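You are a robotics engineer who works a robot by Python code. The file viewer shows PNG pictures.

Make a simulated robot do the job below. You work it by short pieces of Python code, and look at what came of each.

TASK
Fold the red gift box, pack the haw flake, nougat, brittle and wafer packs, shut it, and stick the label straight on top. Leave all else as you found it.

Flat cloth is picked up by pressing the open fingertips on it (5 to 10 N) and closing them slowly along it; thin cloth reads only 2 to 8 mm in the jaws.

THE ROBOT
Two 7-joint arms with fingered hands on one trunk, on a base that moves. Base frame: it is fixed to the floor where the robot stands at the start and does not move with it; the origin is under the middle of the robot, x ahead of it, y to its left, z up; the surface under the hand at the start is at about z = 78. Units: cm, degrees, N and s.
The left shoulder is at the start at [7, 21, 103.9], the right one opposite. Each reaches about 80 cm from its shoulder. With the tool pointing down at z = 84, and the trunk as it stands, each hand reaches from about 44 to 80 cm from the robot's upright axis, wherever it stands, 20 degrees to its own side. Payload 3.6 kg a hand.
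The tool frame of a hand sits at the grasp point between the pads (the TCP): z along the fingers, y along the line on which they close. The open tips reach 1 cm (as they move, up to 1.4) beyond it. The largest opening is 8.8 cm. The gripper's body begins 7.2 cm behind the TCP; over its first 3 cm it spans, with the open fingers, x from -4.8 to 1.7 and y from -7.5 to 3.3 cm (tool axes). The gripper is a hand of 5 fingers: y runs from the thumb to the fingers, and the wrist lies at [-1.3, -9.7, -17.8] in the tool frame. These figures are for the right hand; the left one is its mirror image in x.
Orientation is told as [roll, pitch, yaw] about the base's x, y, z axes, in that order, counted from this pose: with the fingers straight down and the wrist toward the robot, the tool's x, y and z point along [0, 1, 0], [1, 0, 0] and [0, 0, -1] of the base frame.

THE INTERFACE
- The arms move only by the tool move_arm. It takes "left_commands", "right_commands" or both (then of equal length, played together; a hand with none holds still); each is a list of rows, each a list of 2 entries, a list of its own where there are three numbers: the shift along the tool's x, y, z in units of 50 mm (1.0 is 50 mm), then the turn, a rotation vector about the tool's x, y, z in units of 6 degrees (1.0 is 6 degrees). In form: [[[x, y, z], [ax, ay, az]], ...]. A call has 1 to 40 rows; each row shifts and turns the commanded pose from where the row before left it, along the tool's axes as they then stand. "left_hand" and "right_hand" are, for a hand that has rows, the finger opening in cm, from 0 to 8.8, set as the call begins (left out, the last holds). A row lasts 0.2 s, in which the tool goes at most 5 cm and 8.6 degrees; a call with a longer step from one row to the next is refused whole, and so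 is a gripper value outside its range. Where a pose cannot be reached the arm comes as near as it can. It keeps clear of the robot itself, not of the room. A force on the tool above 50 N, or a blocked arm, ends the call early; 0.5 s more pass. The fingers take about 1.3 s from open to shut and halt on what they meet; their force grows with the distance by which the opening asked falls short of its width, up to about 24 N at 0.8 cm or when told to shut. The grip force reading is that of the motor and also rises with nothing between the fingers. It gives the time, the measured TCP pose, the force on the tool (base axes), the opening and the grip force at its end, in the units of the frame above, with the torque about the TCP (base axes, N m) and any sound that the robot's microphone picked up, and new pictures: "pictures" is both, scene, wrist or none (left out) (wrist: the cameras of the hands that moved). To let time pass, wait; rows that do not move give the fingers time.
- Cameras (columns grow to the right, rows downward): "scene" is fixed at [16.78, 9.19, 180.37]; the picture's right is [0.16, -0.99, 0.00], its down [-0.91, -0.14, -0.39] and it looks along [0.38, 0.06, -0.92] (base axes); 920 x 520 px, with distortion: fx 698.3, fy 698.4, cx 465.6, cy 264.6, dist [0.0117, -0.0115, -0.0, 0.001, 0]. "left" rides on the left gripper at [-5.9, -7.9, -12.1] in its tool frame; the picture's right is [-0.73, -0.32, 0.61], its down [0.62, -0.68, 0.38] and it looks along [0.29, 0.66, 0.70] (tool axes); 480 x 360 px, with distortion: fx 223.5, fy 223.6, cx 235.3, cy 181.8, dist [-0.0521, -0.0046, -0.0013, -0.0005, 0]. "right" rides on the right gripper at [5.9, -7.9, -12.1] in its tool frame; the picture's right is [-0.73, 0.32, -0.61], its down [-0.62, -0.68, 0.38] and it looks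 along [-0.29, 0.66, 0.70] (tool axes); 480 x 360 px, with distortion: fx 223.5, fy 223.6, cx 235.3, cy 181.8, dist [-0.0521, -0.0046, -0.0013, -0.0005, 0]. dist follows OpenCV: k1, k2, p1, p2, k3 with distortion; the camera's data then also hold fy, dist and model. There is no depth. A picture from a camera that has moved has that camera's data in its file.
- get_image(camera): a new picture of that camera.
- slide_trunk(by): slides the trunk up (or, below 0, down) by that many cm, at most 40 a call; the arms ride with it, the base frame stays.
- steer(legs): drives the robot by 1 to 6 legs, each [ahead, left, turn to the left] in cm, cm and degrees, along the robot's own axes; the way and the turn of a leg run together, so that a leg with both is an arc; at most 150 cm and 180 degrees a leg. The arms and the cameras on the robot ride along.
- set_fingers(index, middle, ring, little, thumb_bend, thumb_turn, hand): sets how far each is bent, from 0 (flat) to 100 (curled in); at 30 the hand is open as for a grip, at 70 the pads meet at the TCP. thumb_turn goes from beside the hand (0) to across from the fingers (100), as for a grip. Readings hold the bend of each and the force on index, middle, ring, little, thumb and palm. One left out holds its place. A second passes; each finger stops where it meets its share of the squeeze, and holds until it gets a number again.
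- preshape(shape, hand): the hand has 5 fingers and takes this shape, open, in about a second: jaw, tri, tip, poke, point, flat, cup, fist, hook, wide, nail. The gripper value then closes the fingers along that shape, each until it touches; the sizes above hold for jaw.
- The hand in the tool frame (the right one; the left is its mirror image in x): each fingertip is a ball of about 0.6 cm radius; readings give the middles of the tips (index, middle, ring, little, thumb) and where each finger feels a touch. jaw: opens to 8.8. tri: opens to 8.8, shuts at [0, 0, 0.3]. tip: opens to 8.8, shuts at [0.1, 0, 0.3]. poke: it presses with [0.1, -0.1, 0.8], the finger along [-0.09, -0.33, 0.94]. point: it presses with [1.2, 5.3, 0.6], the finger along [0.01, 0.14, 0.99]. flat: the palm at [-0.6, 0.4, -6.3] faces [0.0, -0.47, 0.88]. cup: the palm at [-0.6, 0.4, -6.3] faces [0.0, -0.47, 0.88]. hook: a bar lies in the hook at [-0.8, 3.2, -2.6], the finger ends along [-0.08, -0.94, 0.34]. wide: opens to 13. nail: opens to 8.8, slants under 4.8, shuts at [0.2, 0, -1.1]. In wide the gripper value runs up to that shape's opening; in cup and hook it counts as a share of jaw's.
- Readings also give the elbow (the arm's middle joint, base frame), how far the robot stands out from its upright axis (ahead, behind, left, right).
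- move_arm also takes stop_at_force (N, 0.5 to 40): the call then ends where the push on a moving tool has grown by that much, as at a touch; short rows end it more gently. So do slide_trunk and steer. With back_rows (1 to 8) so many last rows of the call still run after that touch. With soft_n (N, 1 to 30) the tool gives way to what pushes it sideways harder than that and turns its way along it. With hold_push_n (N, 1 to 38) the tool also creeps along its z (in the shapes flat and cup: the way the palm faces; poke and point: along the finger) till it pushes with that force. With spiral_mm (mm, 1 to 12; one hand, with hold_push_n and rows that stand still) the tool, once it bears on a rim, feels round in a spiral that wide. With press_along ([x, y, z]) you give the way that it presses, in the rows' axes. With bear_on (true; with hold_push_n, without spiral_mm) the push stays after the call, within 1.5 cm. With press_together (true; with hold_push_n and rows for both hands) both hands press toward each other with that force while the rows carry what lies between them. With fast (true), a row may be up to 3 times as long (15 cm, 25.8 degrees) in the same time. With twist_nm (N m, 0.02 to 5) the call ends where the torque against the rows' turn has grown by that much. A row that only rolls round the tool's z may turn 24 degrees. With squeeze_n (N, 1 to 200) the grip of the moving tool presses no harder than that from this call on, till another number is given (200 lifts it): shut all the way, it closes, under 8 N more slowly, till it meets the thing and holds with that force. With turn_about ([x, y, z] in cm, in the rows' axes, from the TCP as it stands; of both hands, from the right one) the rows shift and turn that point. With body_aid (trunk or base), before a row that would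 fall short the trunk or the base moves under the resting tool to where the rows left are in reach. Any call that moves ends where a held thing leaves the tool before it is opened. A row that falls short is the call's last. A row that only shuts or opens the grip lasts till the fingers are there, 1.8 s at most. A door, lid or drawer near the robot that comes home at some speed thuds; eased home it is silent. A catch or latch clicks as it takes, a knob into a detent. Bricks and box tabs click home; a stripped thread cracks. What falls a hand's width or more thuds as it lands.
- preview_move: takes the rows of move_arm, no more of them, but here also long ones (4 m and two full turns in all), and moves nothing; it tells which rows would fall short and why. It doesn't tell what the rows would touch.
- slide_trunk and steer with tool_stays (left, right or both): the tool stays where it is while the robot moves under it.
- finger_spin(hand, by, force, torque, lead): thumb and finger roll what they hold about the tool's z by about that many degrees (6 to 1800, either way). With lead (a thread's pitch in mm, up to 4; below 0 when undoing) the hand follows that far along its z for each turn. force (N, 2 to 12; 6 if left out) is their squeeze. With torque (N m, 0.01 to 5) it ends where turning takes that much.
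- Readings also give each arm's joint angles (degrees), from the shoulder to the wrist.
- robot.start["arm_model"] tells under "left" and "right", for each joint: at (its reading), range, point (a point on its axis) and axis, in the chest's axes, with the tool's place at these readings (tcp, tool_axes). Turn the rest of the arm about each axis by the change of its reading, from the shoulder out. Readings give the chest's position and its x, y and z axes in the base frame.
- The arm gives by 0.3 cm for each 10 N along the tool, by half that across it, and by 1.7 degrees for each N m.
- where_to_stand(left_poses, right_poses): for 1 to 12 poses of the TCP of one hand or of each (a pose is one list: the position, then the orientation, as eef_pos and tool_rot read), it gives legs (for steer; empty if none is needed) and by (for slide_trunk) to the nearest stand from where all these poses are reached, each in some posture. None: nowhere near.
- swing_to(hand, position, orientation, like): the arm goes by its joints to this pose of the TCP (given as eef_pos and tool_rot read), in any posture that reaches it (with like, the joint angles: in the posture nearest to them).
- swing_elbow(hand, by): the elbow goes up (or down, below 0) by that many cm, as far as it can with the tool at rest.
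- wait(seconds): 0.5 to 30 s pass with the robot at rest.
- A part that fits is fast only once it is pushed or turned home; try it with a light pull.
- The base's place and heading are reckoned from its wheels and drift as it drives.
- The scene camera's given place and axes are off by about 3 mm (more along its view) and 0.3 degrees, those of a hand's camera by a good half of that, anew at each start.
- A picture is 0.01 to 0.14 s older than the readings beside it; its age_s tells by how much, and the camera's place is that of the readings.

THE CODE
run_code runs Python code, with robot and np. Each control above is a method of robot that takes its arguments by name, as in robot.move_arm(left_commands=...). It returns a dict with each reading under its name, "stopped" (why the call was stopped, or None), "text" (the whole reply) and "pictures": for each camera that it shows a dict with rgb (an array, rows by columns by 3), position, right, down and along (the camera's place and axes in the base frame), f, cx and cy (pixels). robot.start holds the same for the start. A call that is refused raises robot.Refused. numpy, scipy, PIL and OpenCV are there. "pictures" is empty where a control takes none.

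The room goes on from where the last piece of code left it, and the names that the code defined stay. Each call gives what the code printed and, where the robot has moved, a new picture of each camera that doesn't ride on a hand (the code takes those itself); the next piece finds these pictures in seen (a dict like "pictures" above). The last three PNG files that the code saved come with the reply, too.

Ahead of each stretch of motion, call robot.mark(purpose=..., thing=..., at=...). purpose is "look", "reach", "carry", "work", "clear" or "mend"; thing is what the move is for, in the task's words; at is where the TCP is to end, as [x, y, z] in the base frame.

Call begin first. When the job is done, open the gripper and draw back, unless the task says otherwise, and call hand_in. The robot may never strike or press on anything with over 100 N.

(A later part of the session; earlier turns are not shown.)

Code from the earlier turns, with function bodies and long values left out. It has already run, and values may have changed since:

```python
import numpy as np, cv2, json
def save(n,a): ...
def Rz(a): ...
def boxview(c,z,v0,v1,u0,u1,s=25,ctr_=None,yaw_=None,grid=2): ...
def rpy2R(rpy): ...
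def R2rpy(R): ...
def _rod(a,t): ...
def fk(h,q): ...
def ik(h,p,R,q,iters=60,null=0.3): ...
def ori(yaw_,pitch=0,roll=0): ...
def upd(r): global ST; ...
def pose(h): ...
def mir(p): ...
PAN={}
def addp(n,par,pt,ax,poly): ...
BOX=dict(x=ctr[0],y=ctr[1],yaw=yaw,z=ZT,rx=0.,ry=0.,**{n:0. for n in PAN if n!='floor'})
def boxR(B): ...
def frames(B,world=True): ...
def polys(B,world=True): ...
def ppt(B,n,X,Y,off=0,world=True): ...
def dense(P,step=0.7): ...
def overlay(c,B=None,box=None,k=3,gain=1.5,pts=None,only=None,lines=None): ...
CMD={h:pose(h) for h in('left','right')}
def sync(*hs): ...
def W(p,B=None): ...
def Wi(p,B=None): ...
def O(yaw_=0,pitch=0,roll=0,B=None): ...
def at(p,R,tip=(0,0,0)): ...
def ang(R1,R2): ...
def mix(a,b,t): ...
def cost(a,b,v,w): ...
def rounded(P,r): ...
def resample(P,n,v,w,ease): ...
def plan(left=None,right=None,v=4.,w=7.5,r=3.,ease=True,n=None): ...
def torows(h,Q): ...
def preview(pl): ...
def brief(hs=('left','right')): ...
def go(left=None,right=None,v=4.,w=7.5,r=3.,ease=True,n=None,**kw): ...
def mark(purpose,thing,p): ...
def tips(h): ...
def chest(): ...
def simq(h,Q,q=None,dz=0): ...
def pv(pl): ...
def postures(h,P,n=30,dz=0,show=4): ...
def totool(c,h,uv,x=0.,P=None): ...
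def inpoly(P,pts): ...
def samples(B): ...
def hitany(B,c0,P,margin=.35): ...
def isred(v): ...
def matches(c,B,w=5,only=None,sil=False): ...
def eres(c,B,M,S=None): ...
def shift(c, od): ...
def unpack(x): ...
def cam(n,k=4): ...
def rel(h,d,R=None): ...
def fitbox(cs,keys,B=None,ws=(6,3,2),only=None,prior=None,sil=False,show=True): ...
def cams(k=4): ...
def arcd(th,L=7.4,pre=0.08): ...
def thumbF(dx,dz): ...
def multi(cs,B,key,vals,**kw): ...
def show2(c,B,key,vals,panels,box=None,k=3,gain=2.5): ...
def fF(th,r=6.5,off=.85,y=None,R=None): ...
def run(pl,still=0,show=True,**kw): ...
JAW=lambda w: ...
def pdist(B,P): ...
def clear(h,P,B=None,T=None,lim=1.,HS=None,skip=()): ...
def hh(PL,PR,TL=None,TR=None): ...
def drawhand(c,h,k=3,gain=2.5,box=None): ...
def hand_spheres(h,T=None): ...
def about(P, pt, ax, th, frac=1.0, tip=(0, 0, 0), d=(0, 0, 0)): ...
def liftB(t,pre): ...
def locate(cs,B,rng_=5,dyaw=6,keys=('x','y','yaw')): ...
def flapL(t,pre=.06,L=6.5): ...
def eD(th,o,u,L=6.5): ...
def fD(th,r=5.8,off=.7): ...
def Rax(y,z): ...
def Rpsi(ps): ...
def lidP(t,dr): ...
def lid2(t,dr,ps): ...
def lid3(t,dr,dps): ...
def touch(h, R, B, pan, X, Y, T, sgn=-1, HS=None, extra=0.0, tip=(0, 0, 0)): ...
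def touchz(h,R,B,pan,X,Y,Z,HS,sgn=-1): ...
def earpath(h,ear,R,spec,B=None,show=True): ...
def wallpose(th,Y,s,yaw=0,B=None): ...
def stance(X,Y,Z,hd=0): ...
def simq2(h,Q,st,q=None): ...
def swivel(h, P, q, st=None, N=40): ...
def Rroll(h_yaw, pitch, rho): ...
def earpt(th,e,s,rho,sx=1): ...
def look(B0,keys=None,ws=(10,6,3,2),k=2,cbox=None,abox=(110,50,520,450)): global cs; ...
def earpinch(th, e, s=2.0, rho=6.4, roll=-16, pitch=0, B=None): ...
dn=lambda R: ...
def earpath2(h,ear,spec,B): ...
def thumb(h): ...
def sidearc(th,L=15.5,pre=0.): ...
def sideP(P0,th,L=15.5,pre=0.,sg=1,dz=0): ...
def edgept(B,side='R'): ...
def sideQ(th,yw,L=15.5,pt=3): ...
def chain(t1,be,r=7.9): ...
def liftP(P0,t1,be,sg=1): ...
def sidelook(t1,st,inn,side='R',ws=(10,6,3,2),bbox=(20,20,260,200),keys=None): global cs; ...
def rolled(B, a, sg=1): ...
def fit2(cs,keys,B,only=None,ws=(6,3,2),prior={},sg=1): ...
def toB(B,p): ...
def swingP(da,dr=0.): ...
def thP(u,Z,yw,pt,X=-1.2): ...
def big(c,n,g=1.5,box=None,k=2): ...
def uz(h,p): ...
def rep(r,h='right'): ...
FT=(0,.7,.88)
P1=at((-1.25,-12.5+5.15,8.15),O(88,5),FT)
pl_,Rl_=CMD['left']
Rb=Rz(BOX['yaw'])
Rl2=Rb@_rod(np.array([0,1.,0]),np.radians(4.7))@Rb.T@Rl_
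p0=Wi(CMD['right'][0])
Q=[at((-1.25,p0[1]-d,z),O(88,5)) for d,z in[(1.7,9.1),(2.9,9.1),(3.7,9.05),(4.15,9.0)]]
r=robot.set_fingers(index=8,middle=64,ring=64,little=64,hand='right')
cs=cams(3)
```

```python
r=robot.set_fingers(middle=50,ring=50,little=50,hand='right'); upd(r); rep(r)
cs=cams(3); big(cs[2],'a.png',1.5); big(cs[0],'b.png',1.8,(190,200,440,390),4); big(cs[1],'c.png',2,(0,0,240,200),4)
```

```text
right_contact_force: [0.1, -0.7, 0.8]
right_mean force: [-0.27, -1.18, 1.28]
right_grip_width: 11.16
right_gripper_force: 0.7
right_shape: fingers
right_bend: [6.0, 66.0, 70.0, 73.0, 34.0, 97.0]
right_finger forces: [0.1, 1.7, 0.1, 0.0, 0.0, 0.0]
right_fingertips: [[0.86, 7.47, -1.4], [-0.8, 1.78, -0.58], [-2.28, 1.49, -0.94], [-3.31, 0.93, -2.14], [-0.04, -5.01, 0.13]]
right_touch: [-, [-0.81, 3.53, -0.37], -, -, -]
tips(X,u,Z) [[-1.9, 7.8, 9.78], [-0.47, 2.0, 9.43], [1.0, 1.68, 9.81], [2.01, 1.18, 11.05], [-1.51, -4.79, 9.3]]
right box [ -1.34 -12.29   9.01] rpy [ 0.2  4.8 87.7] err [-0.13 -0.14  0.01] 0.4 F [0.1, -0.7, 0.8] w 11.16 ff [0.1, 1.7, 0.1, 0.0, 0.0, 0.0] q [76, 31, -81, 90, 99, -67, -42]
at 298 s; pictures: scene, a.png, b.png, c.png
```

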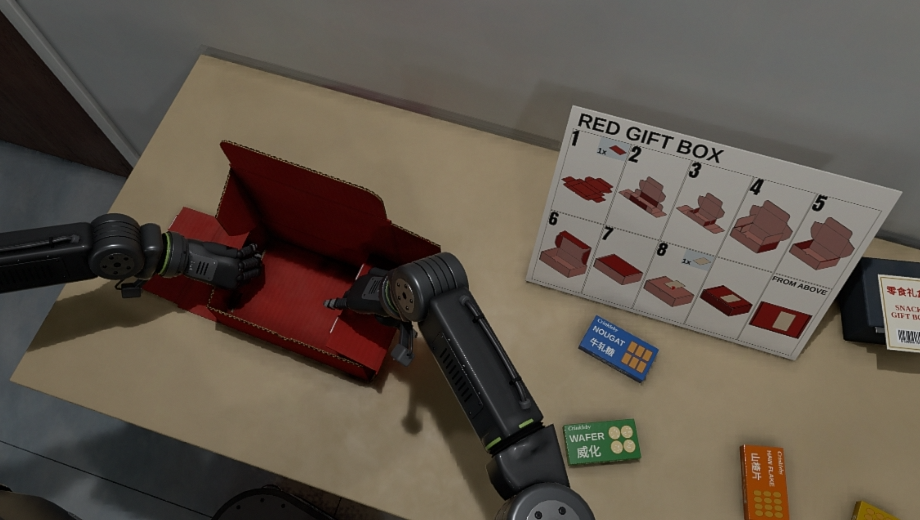

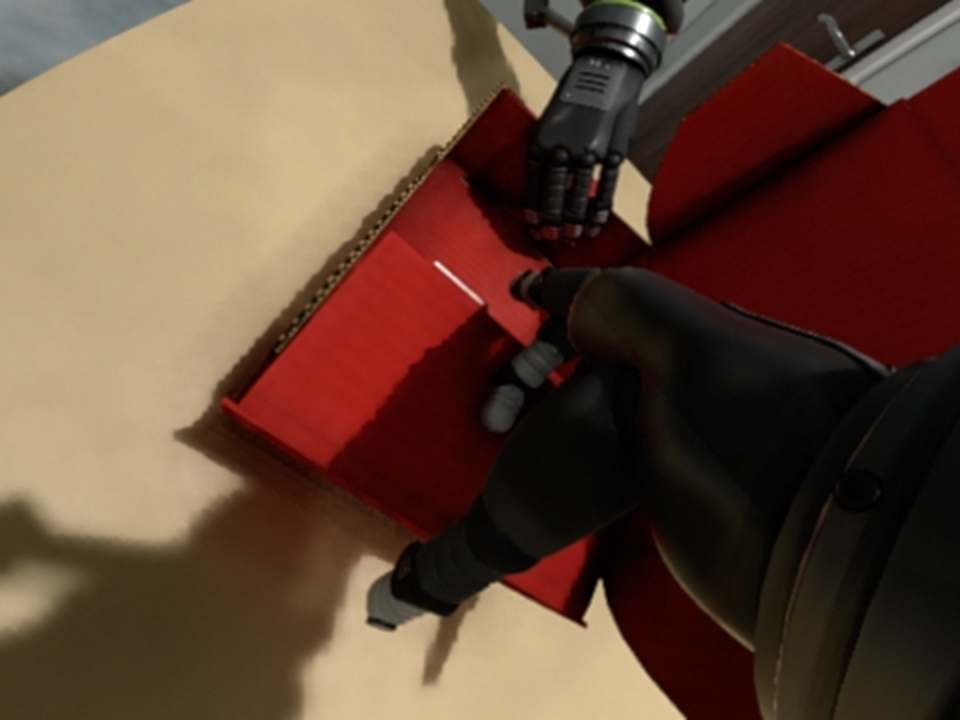

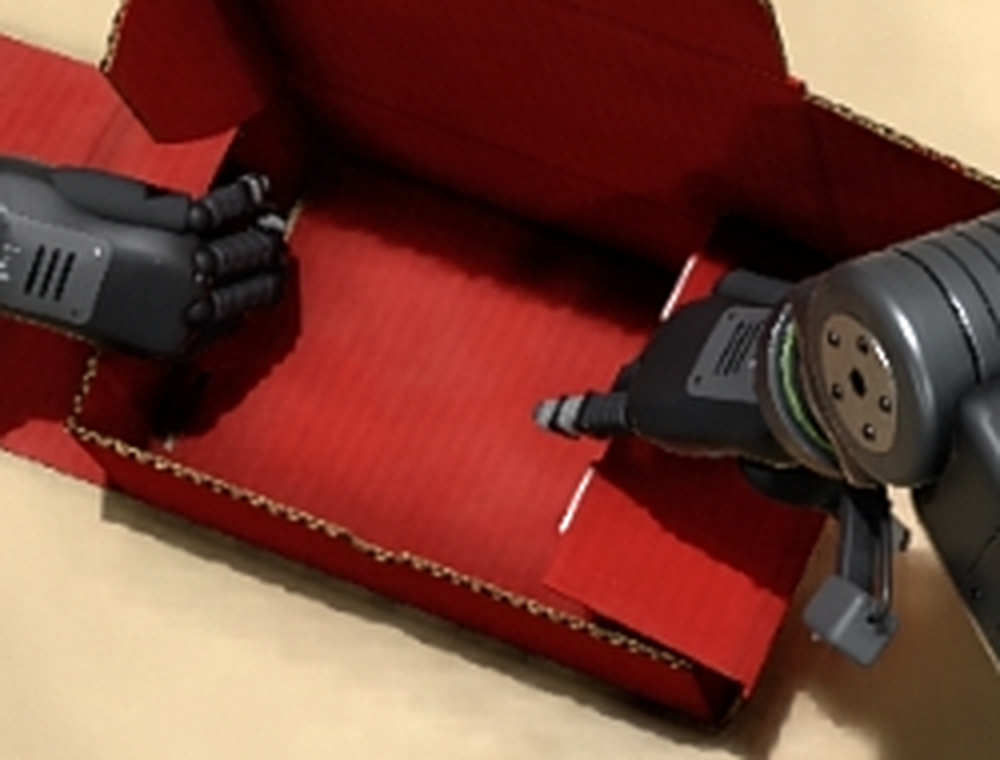

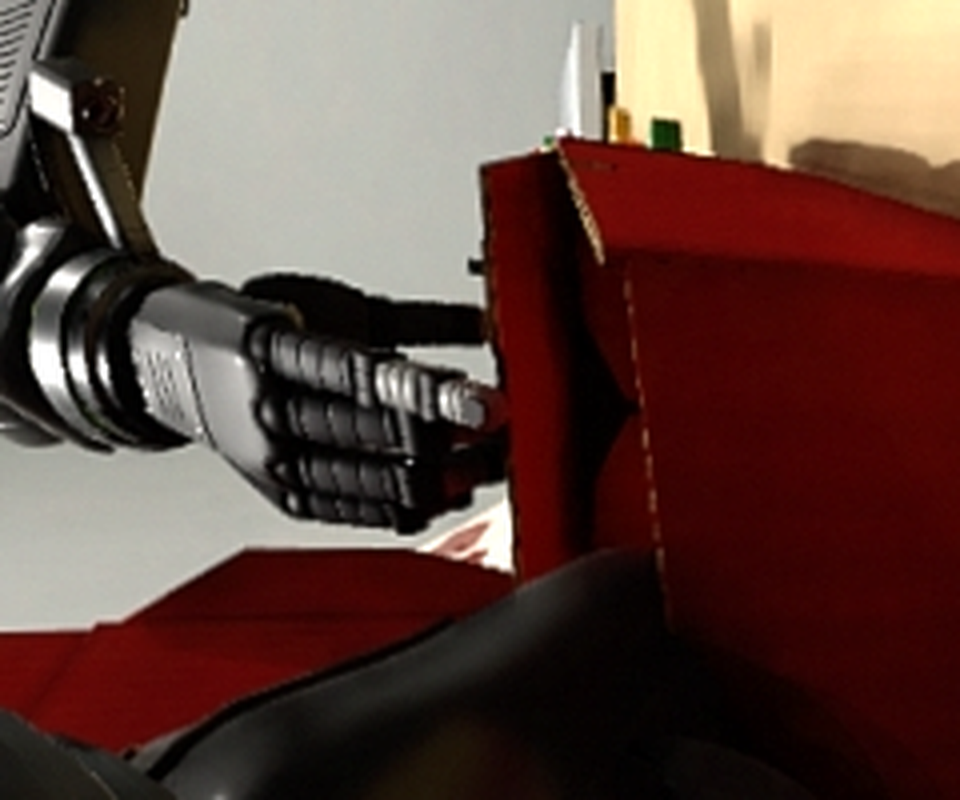

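```python
r=robot.set_fingers(middle=30,ring=30,little=30,hand='right'); upd(r); rep(r)
cs=cams(3); big(cs[2],'a.png',1.5); big(cs[0],'b.png',1.8,(190,200,440,390),4); big(cs[1],'c.png',2,(0,0,240,200),4)
```

```text
right_contact_force: [0.2, -1.4, 1.4]
right_mean force: [0.02, -1.04, 1.51]
right_grip_width: 11.2
right_gripper_force: 1.1
right_shape: fingers
right_bend: [5.0, 41.0, 48.0, 59.0, 34.0, 98.0]
right_finger forces: [0.0, 1.7, 0.1, 0.0, 0.0, 0.0]
right_fingertips: [[0.86, 7.47, -1.4], [-0.61, 4.02, -0.4], [-2.26, 3.17, -0.34], [-3.21, 2.22, -1.56], [-0.04, -5.01, 0.13]]
right_touch: [-, [-0.33, 3.86, 0.12], -, -, -]
tips(X,u,Z) [[-1.92, 7.81, 9.79], [-0.59, 4.24, 9.08], [1.03, 3.32, 9.08], [1.95, 2.44, 10.37], [-1.49, -4.78, 9.31]]
right box [ -1.35 -12.28   9.02] rpy [ 0.2  4.8 87.9] err [-0.13 -0.13  0.02] 0.3 F [0.2, -1.4, 1.4] w 11.2 ff [0.0, 1.7, 0.1, 0.0, 0.0, 0.0] q [76, 31, -81, 90, 99, -67, -42]
at 299 s; pictures: scene, a.png, b.png, c.png
```

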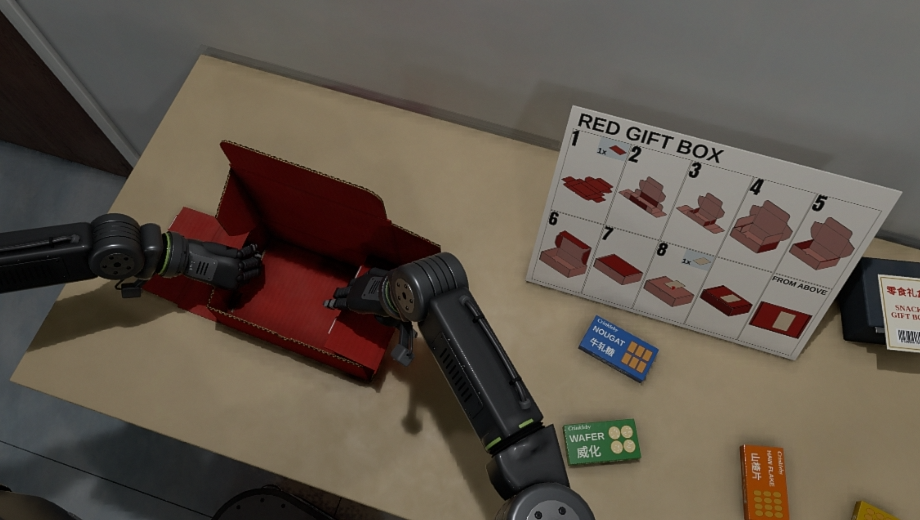

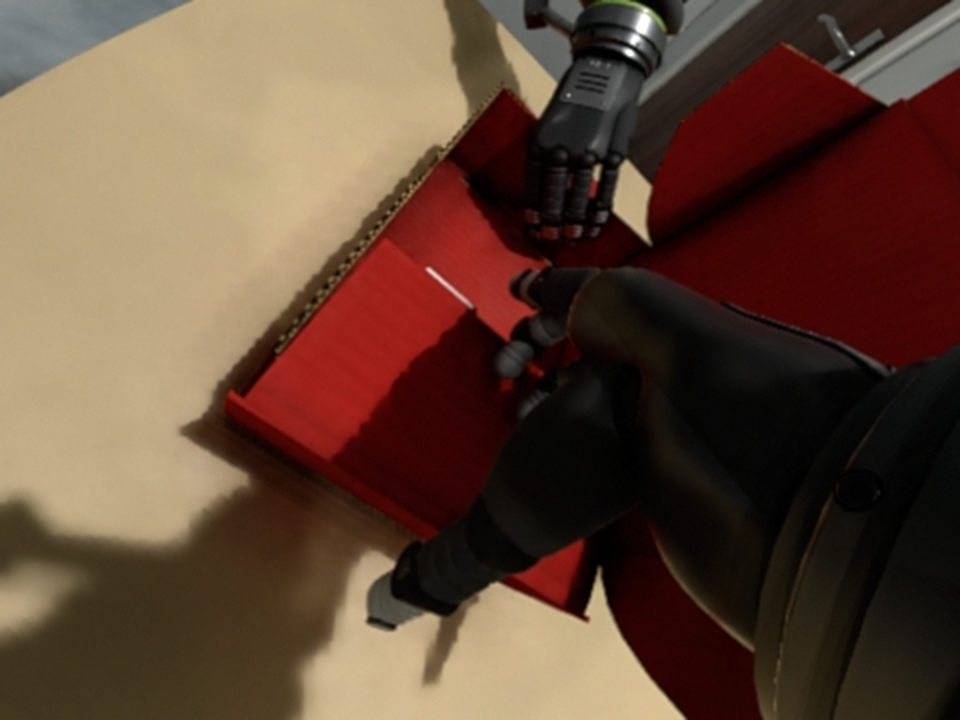

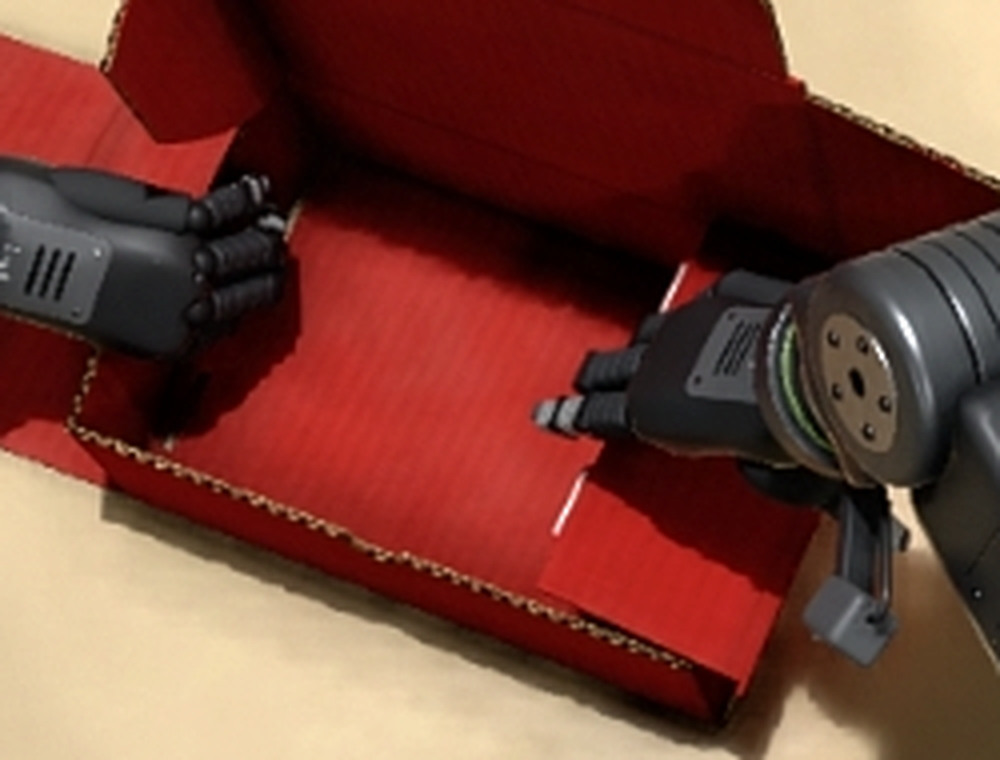

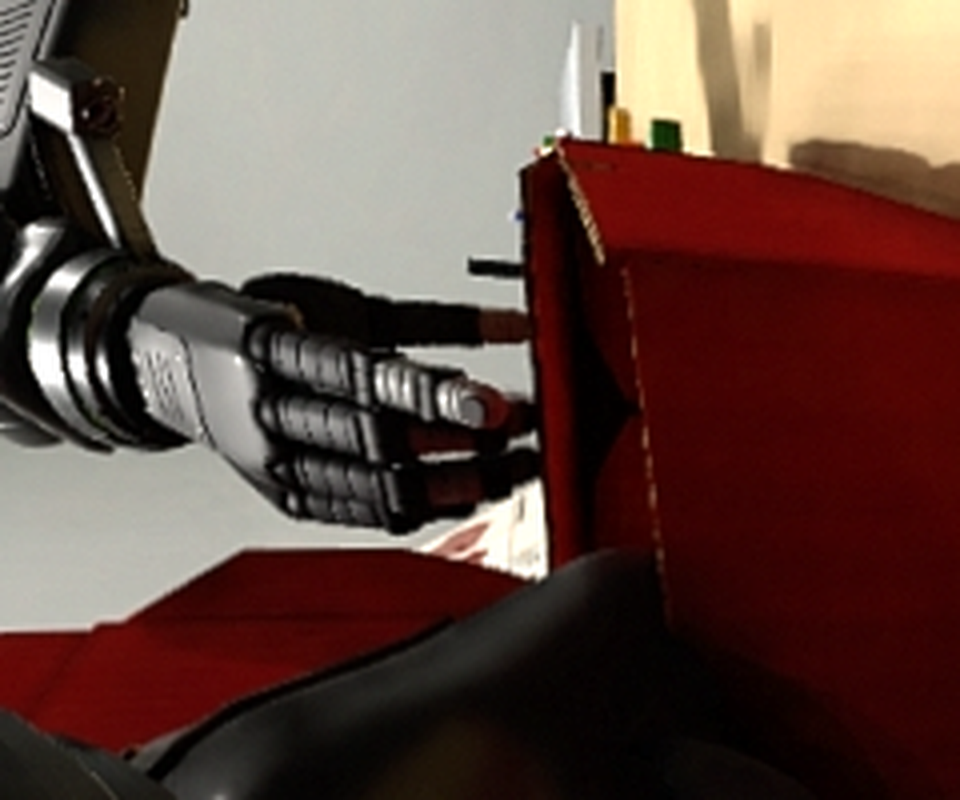

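```python
P1=at((-1.25,-12.5+4.95,8.5),O(88,-13),(0,5,.3))
mark('work','red gift box: right side wall',P1[0])
r=go(right=[P1],n=5,still=1); rep(r)
cs=cams(3); big(cs[2],'a.png',1.5); big(cs[0],'b.png',1.8,(190,200,440,390),4); big(cs[1],'c.png',2,(0,0,240,200),4)
```

```text
t 301.2 stopped: None ["right joints allow a turn about the tool's z of: [220.0, -50.0]", 'stops so far: 1, the hardest at 52 N']
right box [ -1.63 -12.59   7.78] rpy [  0.1 -13.1  87.9] err [-0.22 -0.06  0.11] 0.2 F [0.0, -1.3, 0.1] w 11.2 ff [0.1, 0.0, 0.7, 0.1, 0.0, 0.0] q [65, 36, -72, 88, 110, -59, -58]
right_contact_force: [0.0, -1.3, 0.1]
right_grip_width: 11.2
right_gripper_force: 0.4
right_shape: fingers
right_bend: [5.0, 30.0, 31.0, 47.0, 27.0, 97.0]
right_finger forces: [0.1, 0.0, 0.7, 0.1, 0.0, 0.0]
right_fingertips: [[0.86, 7.47, -1.4], [-0.6, 5.08, -0.15], [-2.18, 4.83, 0.01], [-3.45, 3.59, -1.19], [-0.04, -5.01, 0.13]]
right_touch: [-, -, [-2.27, 4.92, 0.53], -, -]
tips(X,u,Z) [[-2.23, 6.89, 10.83], [-0.85, 4.8, 9.07], [0.72, 4.53, 8.86], [1.94, 3.01, 9.74], [-1.77, -4.94, 6.51]]
right box [ -1.63 -12.59   7.78] rpy [  0.1 -13.1  87.9] err [-0.22 -0.06  0.11] 0.2 F [0.0, -1.3, 0.1] w 11.2 ff [0.1, 0.0, 0.7, 0.1, 0.0, 0.0] q [65, 36, -72, 88, 110, -59, -58]
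at 301 s; pictures: scene, a.png, b.png, c.png
```

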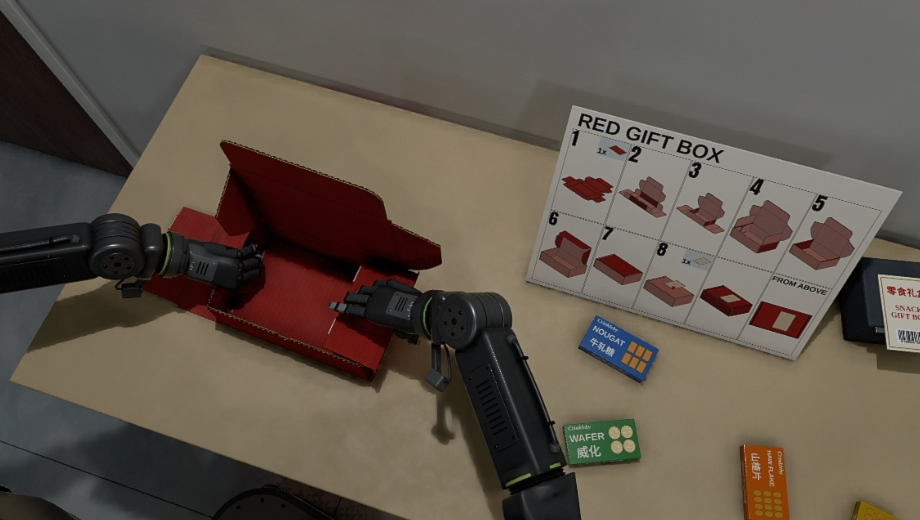

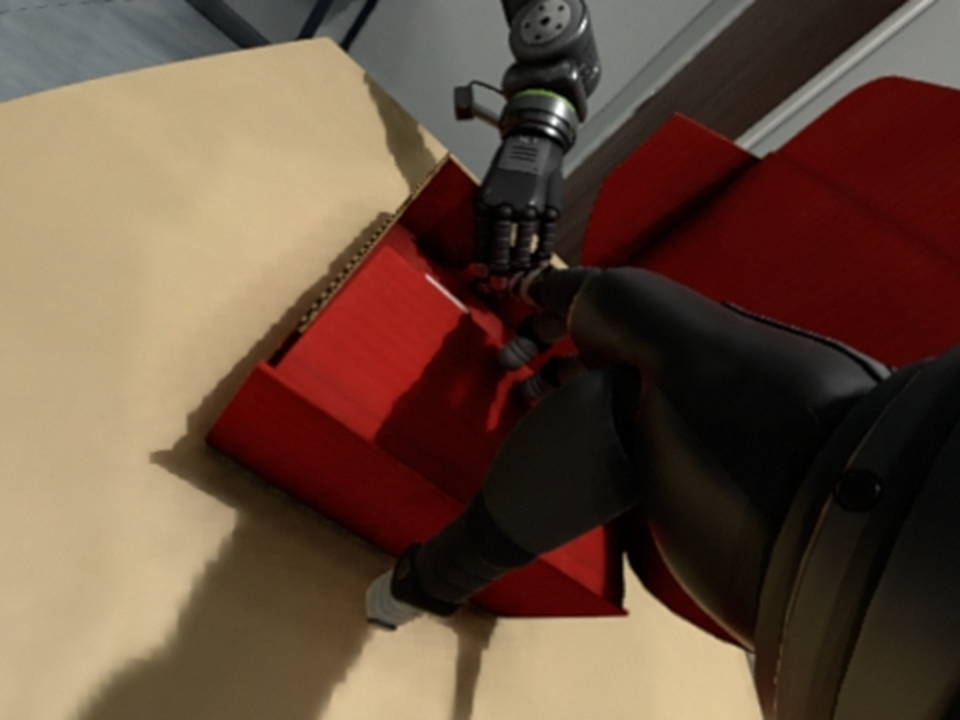

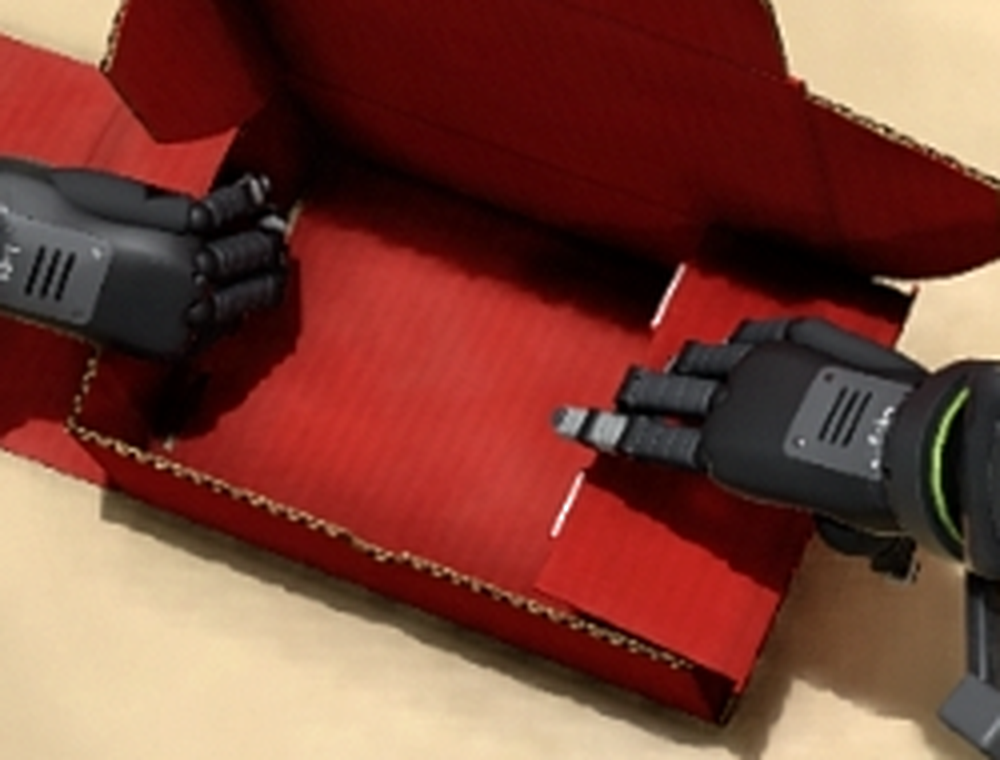

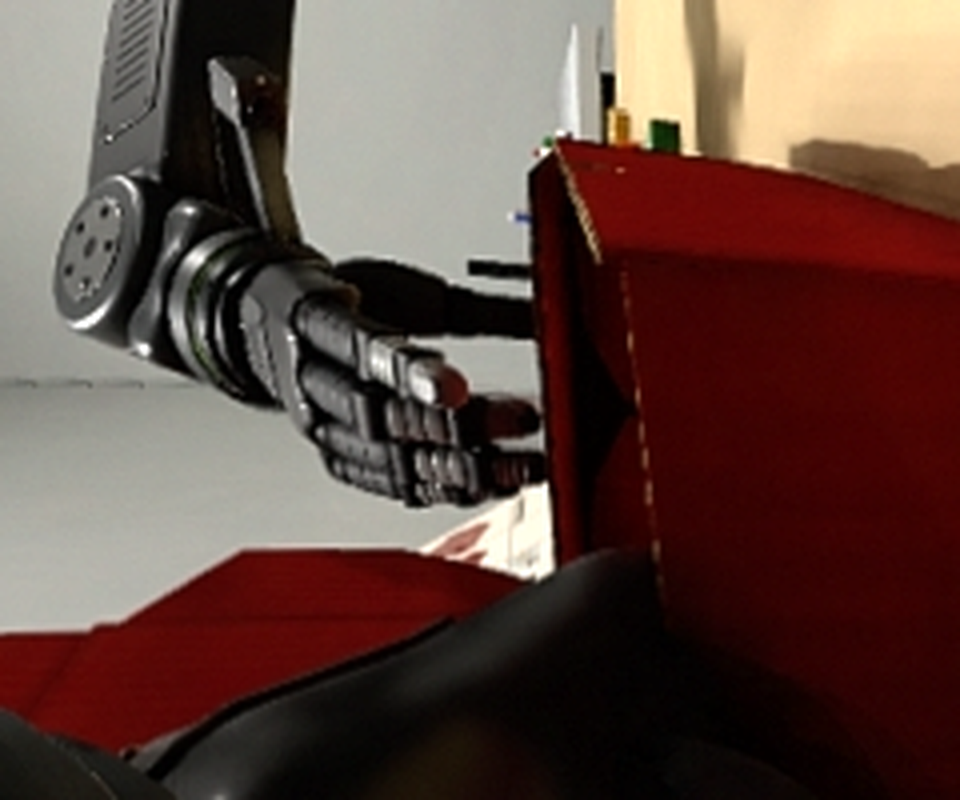

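```python
r=robot.preshape(shape='jaw',hand='right'); upd(r); rep(r)
w=5.5
P1=at((-1.1,-12.5-.85,6.75),O(89,-13),JAW(w)[4]); print(Wi(P1[0]+P1[1]@JAW(w)[1])+[0,12.5,0])
mark('work','red gift box: right outer wall',P1[0])
r=go(right=[P1],n=6,still=1,right_hand=w,squeeze_n=12); rep(r)
cs=cams(3); big(cs[2],'a.png',1.5); big(cs[0],'b.png',1.8,(190,200,440,390),4); big(cs[1],'c.png',2,(0,0,240,200),4)
```

```text
right_contact_force: [-1.2, -0.6, 2.8]
right_grip_width: 8.32
right_gripper_force: 0.1
right_shape: jaw
right_bend: [29.0, 29.0, 30.0, 35.0, 27.0, 97.0]
right_finger forces: [0.1, 3.1, 0.1, 0.1, 0.0, 0.0]
right_fingertips: [[0.54, 4.98, 0.18], [-0.75, 5.15, 0.32], [-2.31, 5.09, -0.05], [-3.5, 4.64, -1.51], [-0.04, -5.01, 0.13]]
right_touch: [-, [-0.83, 5.35, 0.86], -, -, -]
tips(X,u,Z) [[-2.14, 4.78, 8.71], [-0.85, 4.93, 8.61], [0.71, 4.74, 8.95], [1.87, 3.92, 10.27], [-1.9, -4.97, 6.48]]
right box [ -1.77 -12.62   7.75] rpy [  0.1 -13.2  88. ] err [-0.37 -0.06  0.08] 0.2 F [-1.2, -0.6, 2.8] w 8.32 ff [0.1, 3.1, 0.1, 0.1, 0.0, 0.0] q [65, 36, -72, 88, 111, -60, -58]
[-0.08496004  5.73278074  8.17098261]
t 303.9 stopped: None ["right joints allow a turn about the tool's z of: [210.0, -50.0]", 'stops so far: 1, the hardest at 52 N']
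right box [ -1.35 -10.26   7.88] rpy [  0.2 -13.3  88.9] err [-0.33 -0.11  0.17] 0.4 F [-1.3, -6.7, 5.1] w 5.74 ff [4.4, 1.5, 0.0, 0.0, 9.2, 0.0] q [65, 33, -72, 87, 110, -60, -57]
right_contact_force: [-1.3, -6.7, 5.1]
right_grip_width: 5.74
right_gripper_force: 8.5
right_shape: jaw
right_bend: [46.0, 43.0, 49.0, 49.0, 44.0, 99.0]
right_finger forces: [4.4, 1.5, 0.0, 0.0, 9.2, 0.0]
right_fingertips: [[0.48, 3.2, 0.38], [-0.97, 3.63, 0.3], [-2.32, 2.97, 0.03], [-3.58, 3.09, -1.02], [-0.07, -3.66, 0.28]]
right_touch: [[0.76, 3.34, 0.96], [-0.85, 3.61, 0.97], -, -, [0.02, -3.11, 0.26]]
tips(X,u,Z) [[-1.77, 5.45, 8.24], [-0.31, 5.82, 8.42], [1.03, 5.09, 8.52], [2.29, 4.94, 9.57], [-1.34, -1.26, 6.76]]
right box [ -1.35 -10.26   7.88] rpy [  0.2 -13.3  88.9] err [-0.33 -0.11  0.17] 0.4 F [-1.3, -6.7, 5.1] w 5.74 ff [4.4, 1.5, 0.0, 0.0, 9.2, 0.0] q [65, 33, -72, 87, 110, -60, -57]
at 304 s; pictures: scene, a.png, b.png, c.png
```

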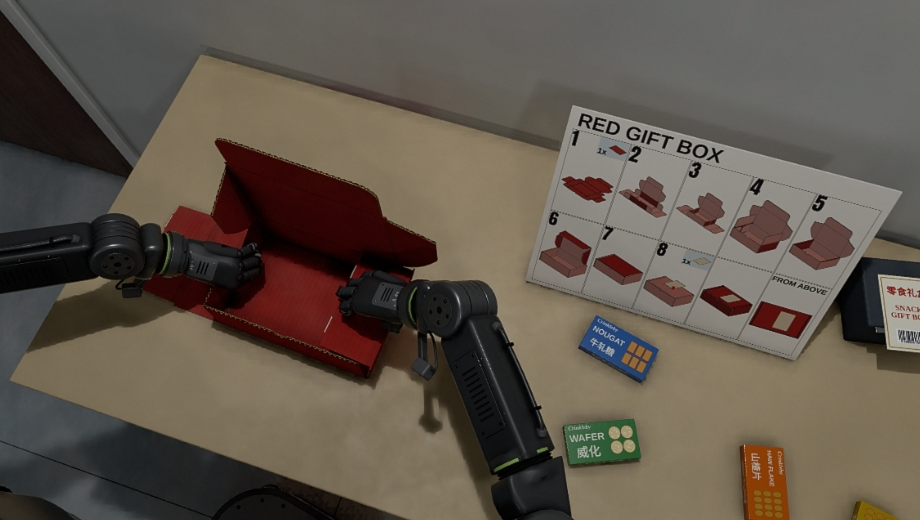

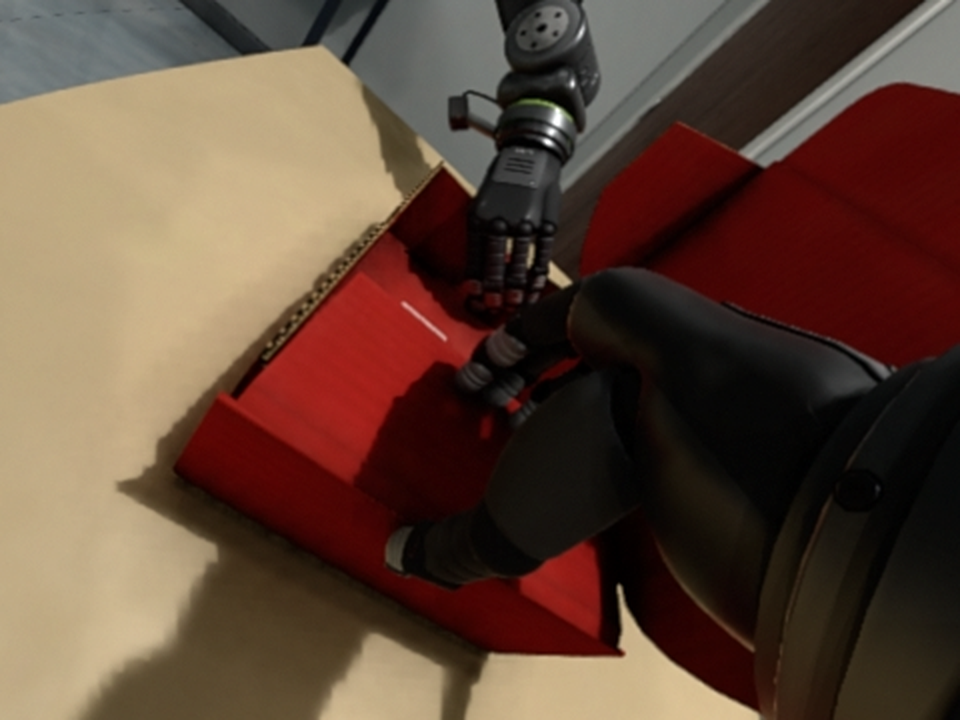

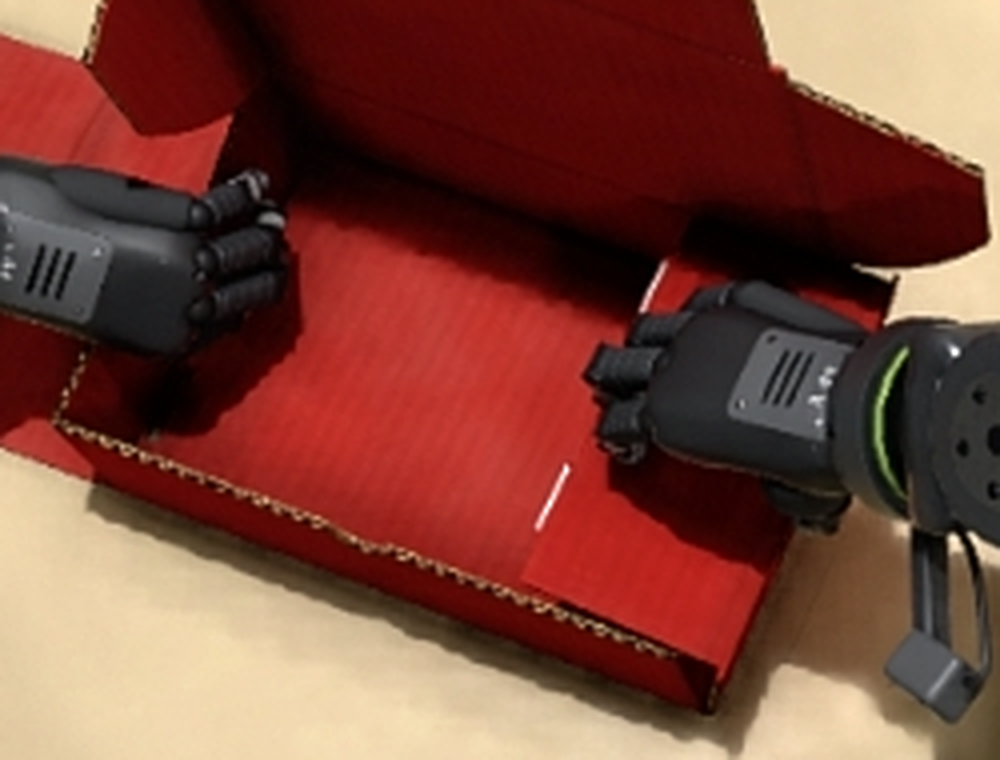

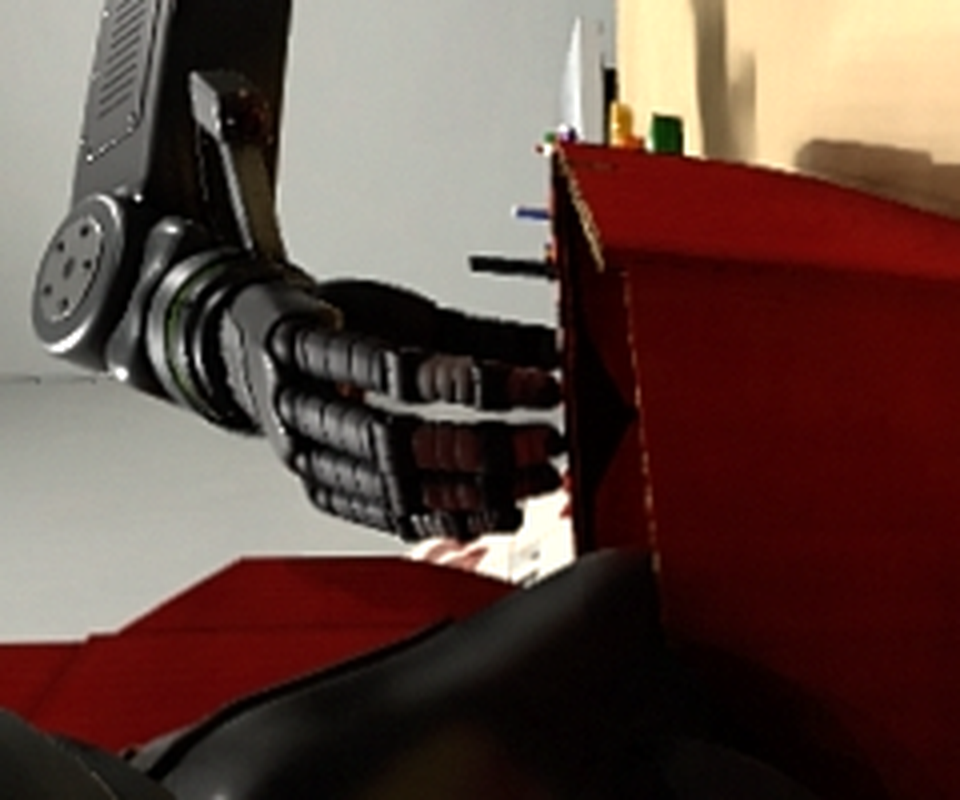

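```python
cs=cams(10)
big(cs[2],'a.png',2.6,(270,240,370,345),9); big(cs[0],'b.png',2.6,(345,235,445,315),10); big(cs[1],'c.png',3.5,(120,20,200,160),7)
for n in ['dustR','lid','earBR']: print(n,np.round(PAN[n]['poly'],2).tolist())
```

```text
dustR [[15.8, -11.5, 0.08], [15.9, -12.4, 0.08], [16.3, -13.3, 0.08], [17.2, -14.4, 0.08], [18.5, -15.5, 0.08], [20.3, -16.8, 0.08], [22.4, -18.0, 0.08], [28.25, -18.0, 0.08], [30.5, -11.5, 0.08]]
lid [[15.55, -11.5, 0.08], [15.55, 11.5, 0.08], [31.2, 11.5, 0.08], [31.2, -11.5, 0.08]]
earBR [[8.35, -12.25, 0.08], [8.35, -19.5, 0.08], [8.7, -19.9, 0.08], [13.7, -19.9, 0.08], [14.85, -17.4, 0.08], [15.3, -12.25, 0.08]]
at 304 s; pictures: a.png, b.png, c.png
```

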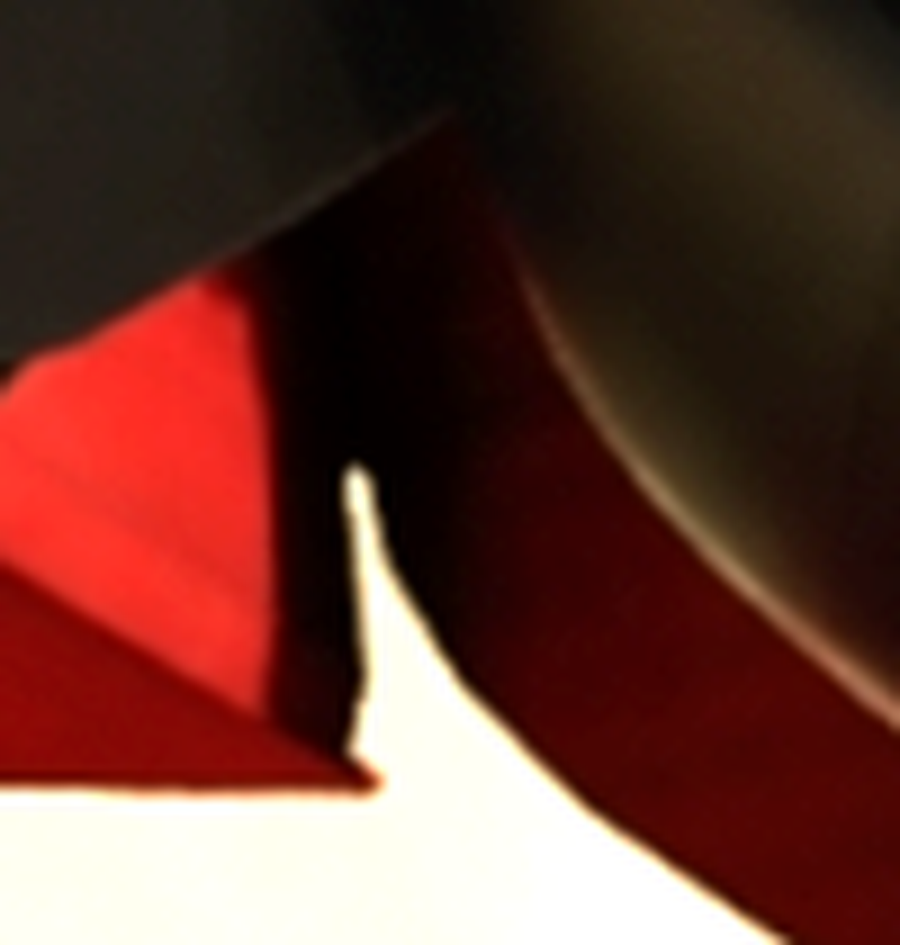

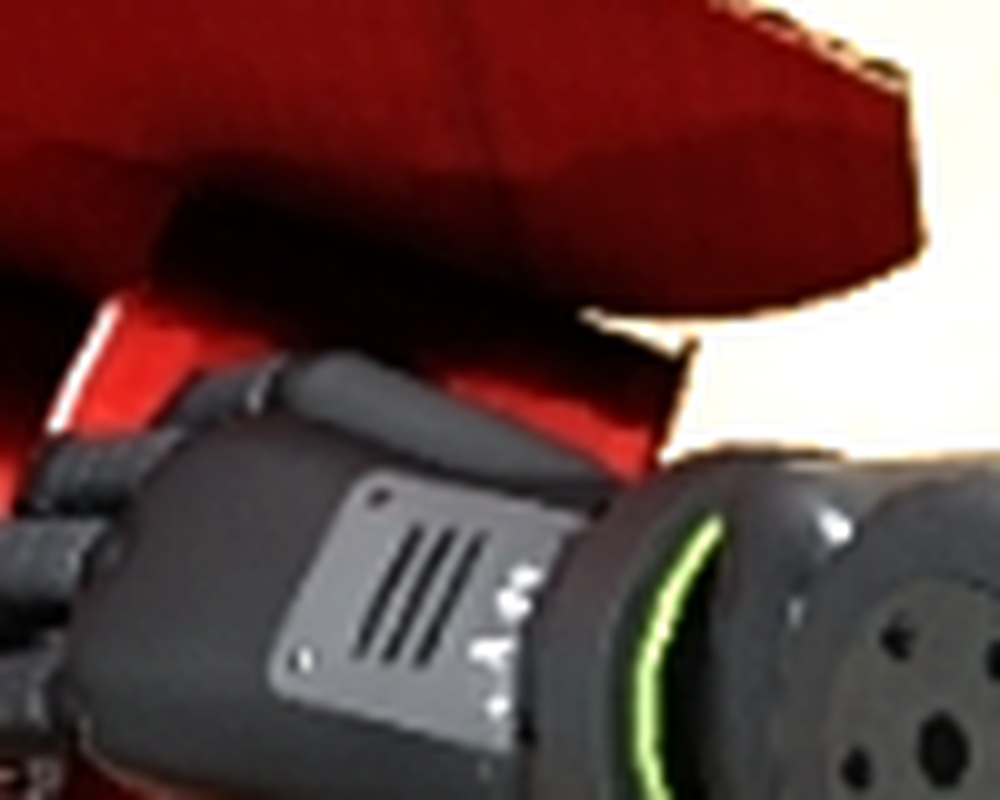

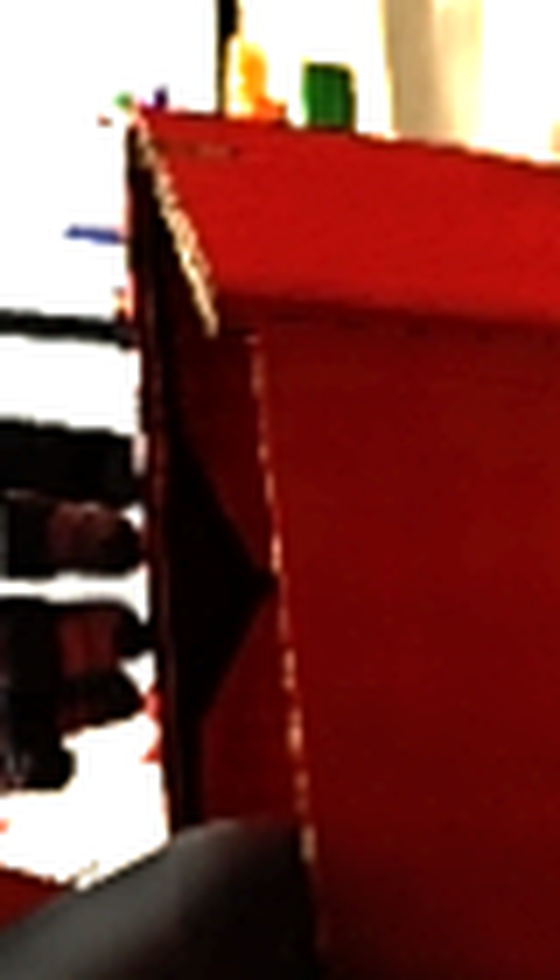

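```python
Bg=dict(BOX); Bg.update(outR=84,stripR=95,inR=0,roll=0.,front=90.,y=BOX['y']+.5,x=BOX['x']+.1)
Bf=fit2(cs,['x','y','yaw','back'],Bg,ws=(6,3,2),only=['floor','lid','tuck','dustR','outL','inL','stripL','back'])
if isinstance(Bf,tuple): Bf=Bf[0]
save('a.png',overlay(cs[2],Bf,(60,40,400,360),3,1.6)); save('b.png',overlay(cs[0],Bf,(130,120,460,400),3,1.7))
```

```text
{'x': 49.42, 'y': 37.64, 'yaw': -11.78, 'back': 91.06} [(91, 0.27), (50, 0.4), (22, 0.39)]
at 304 s; pictures: a.png, b.png
```

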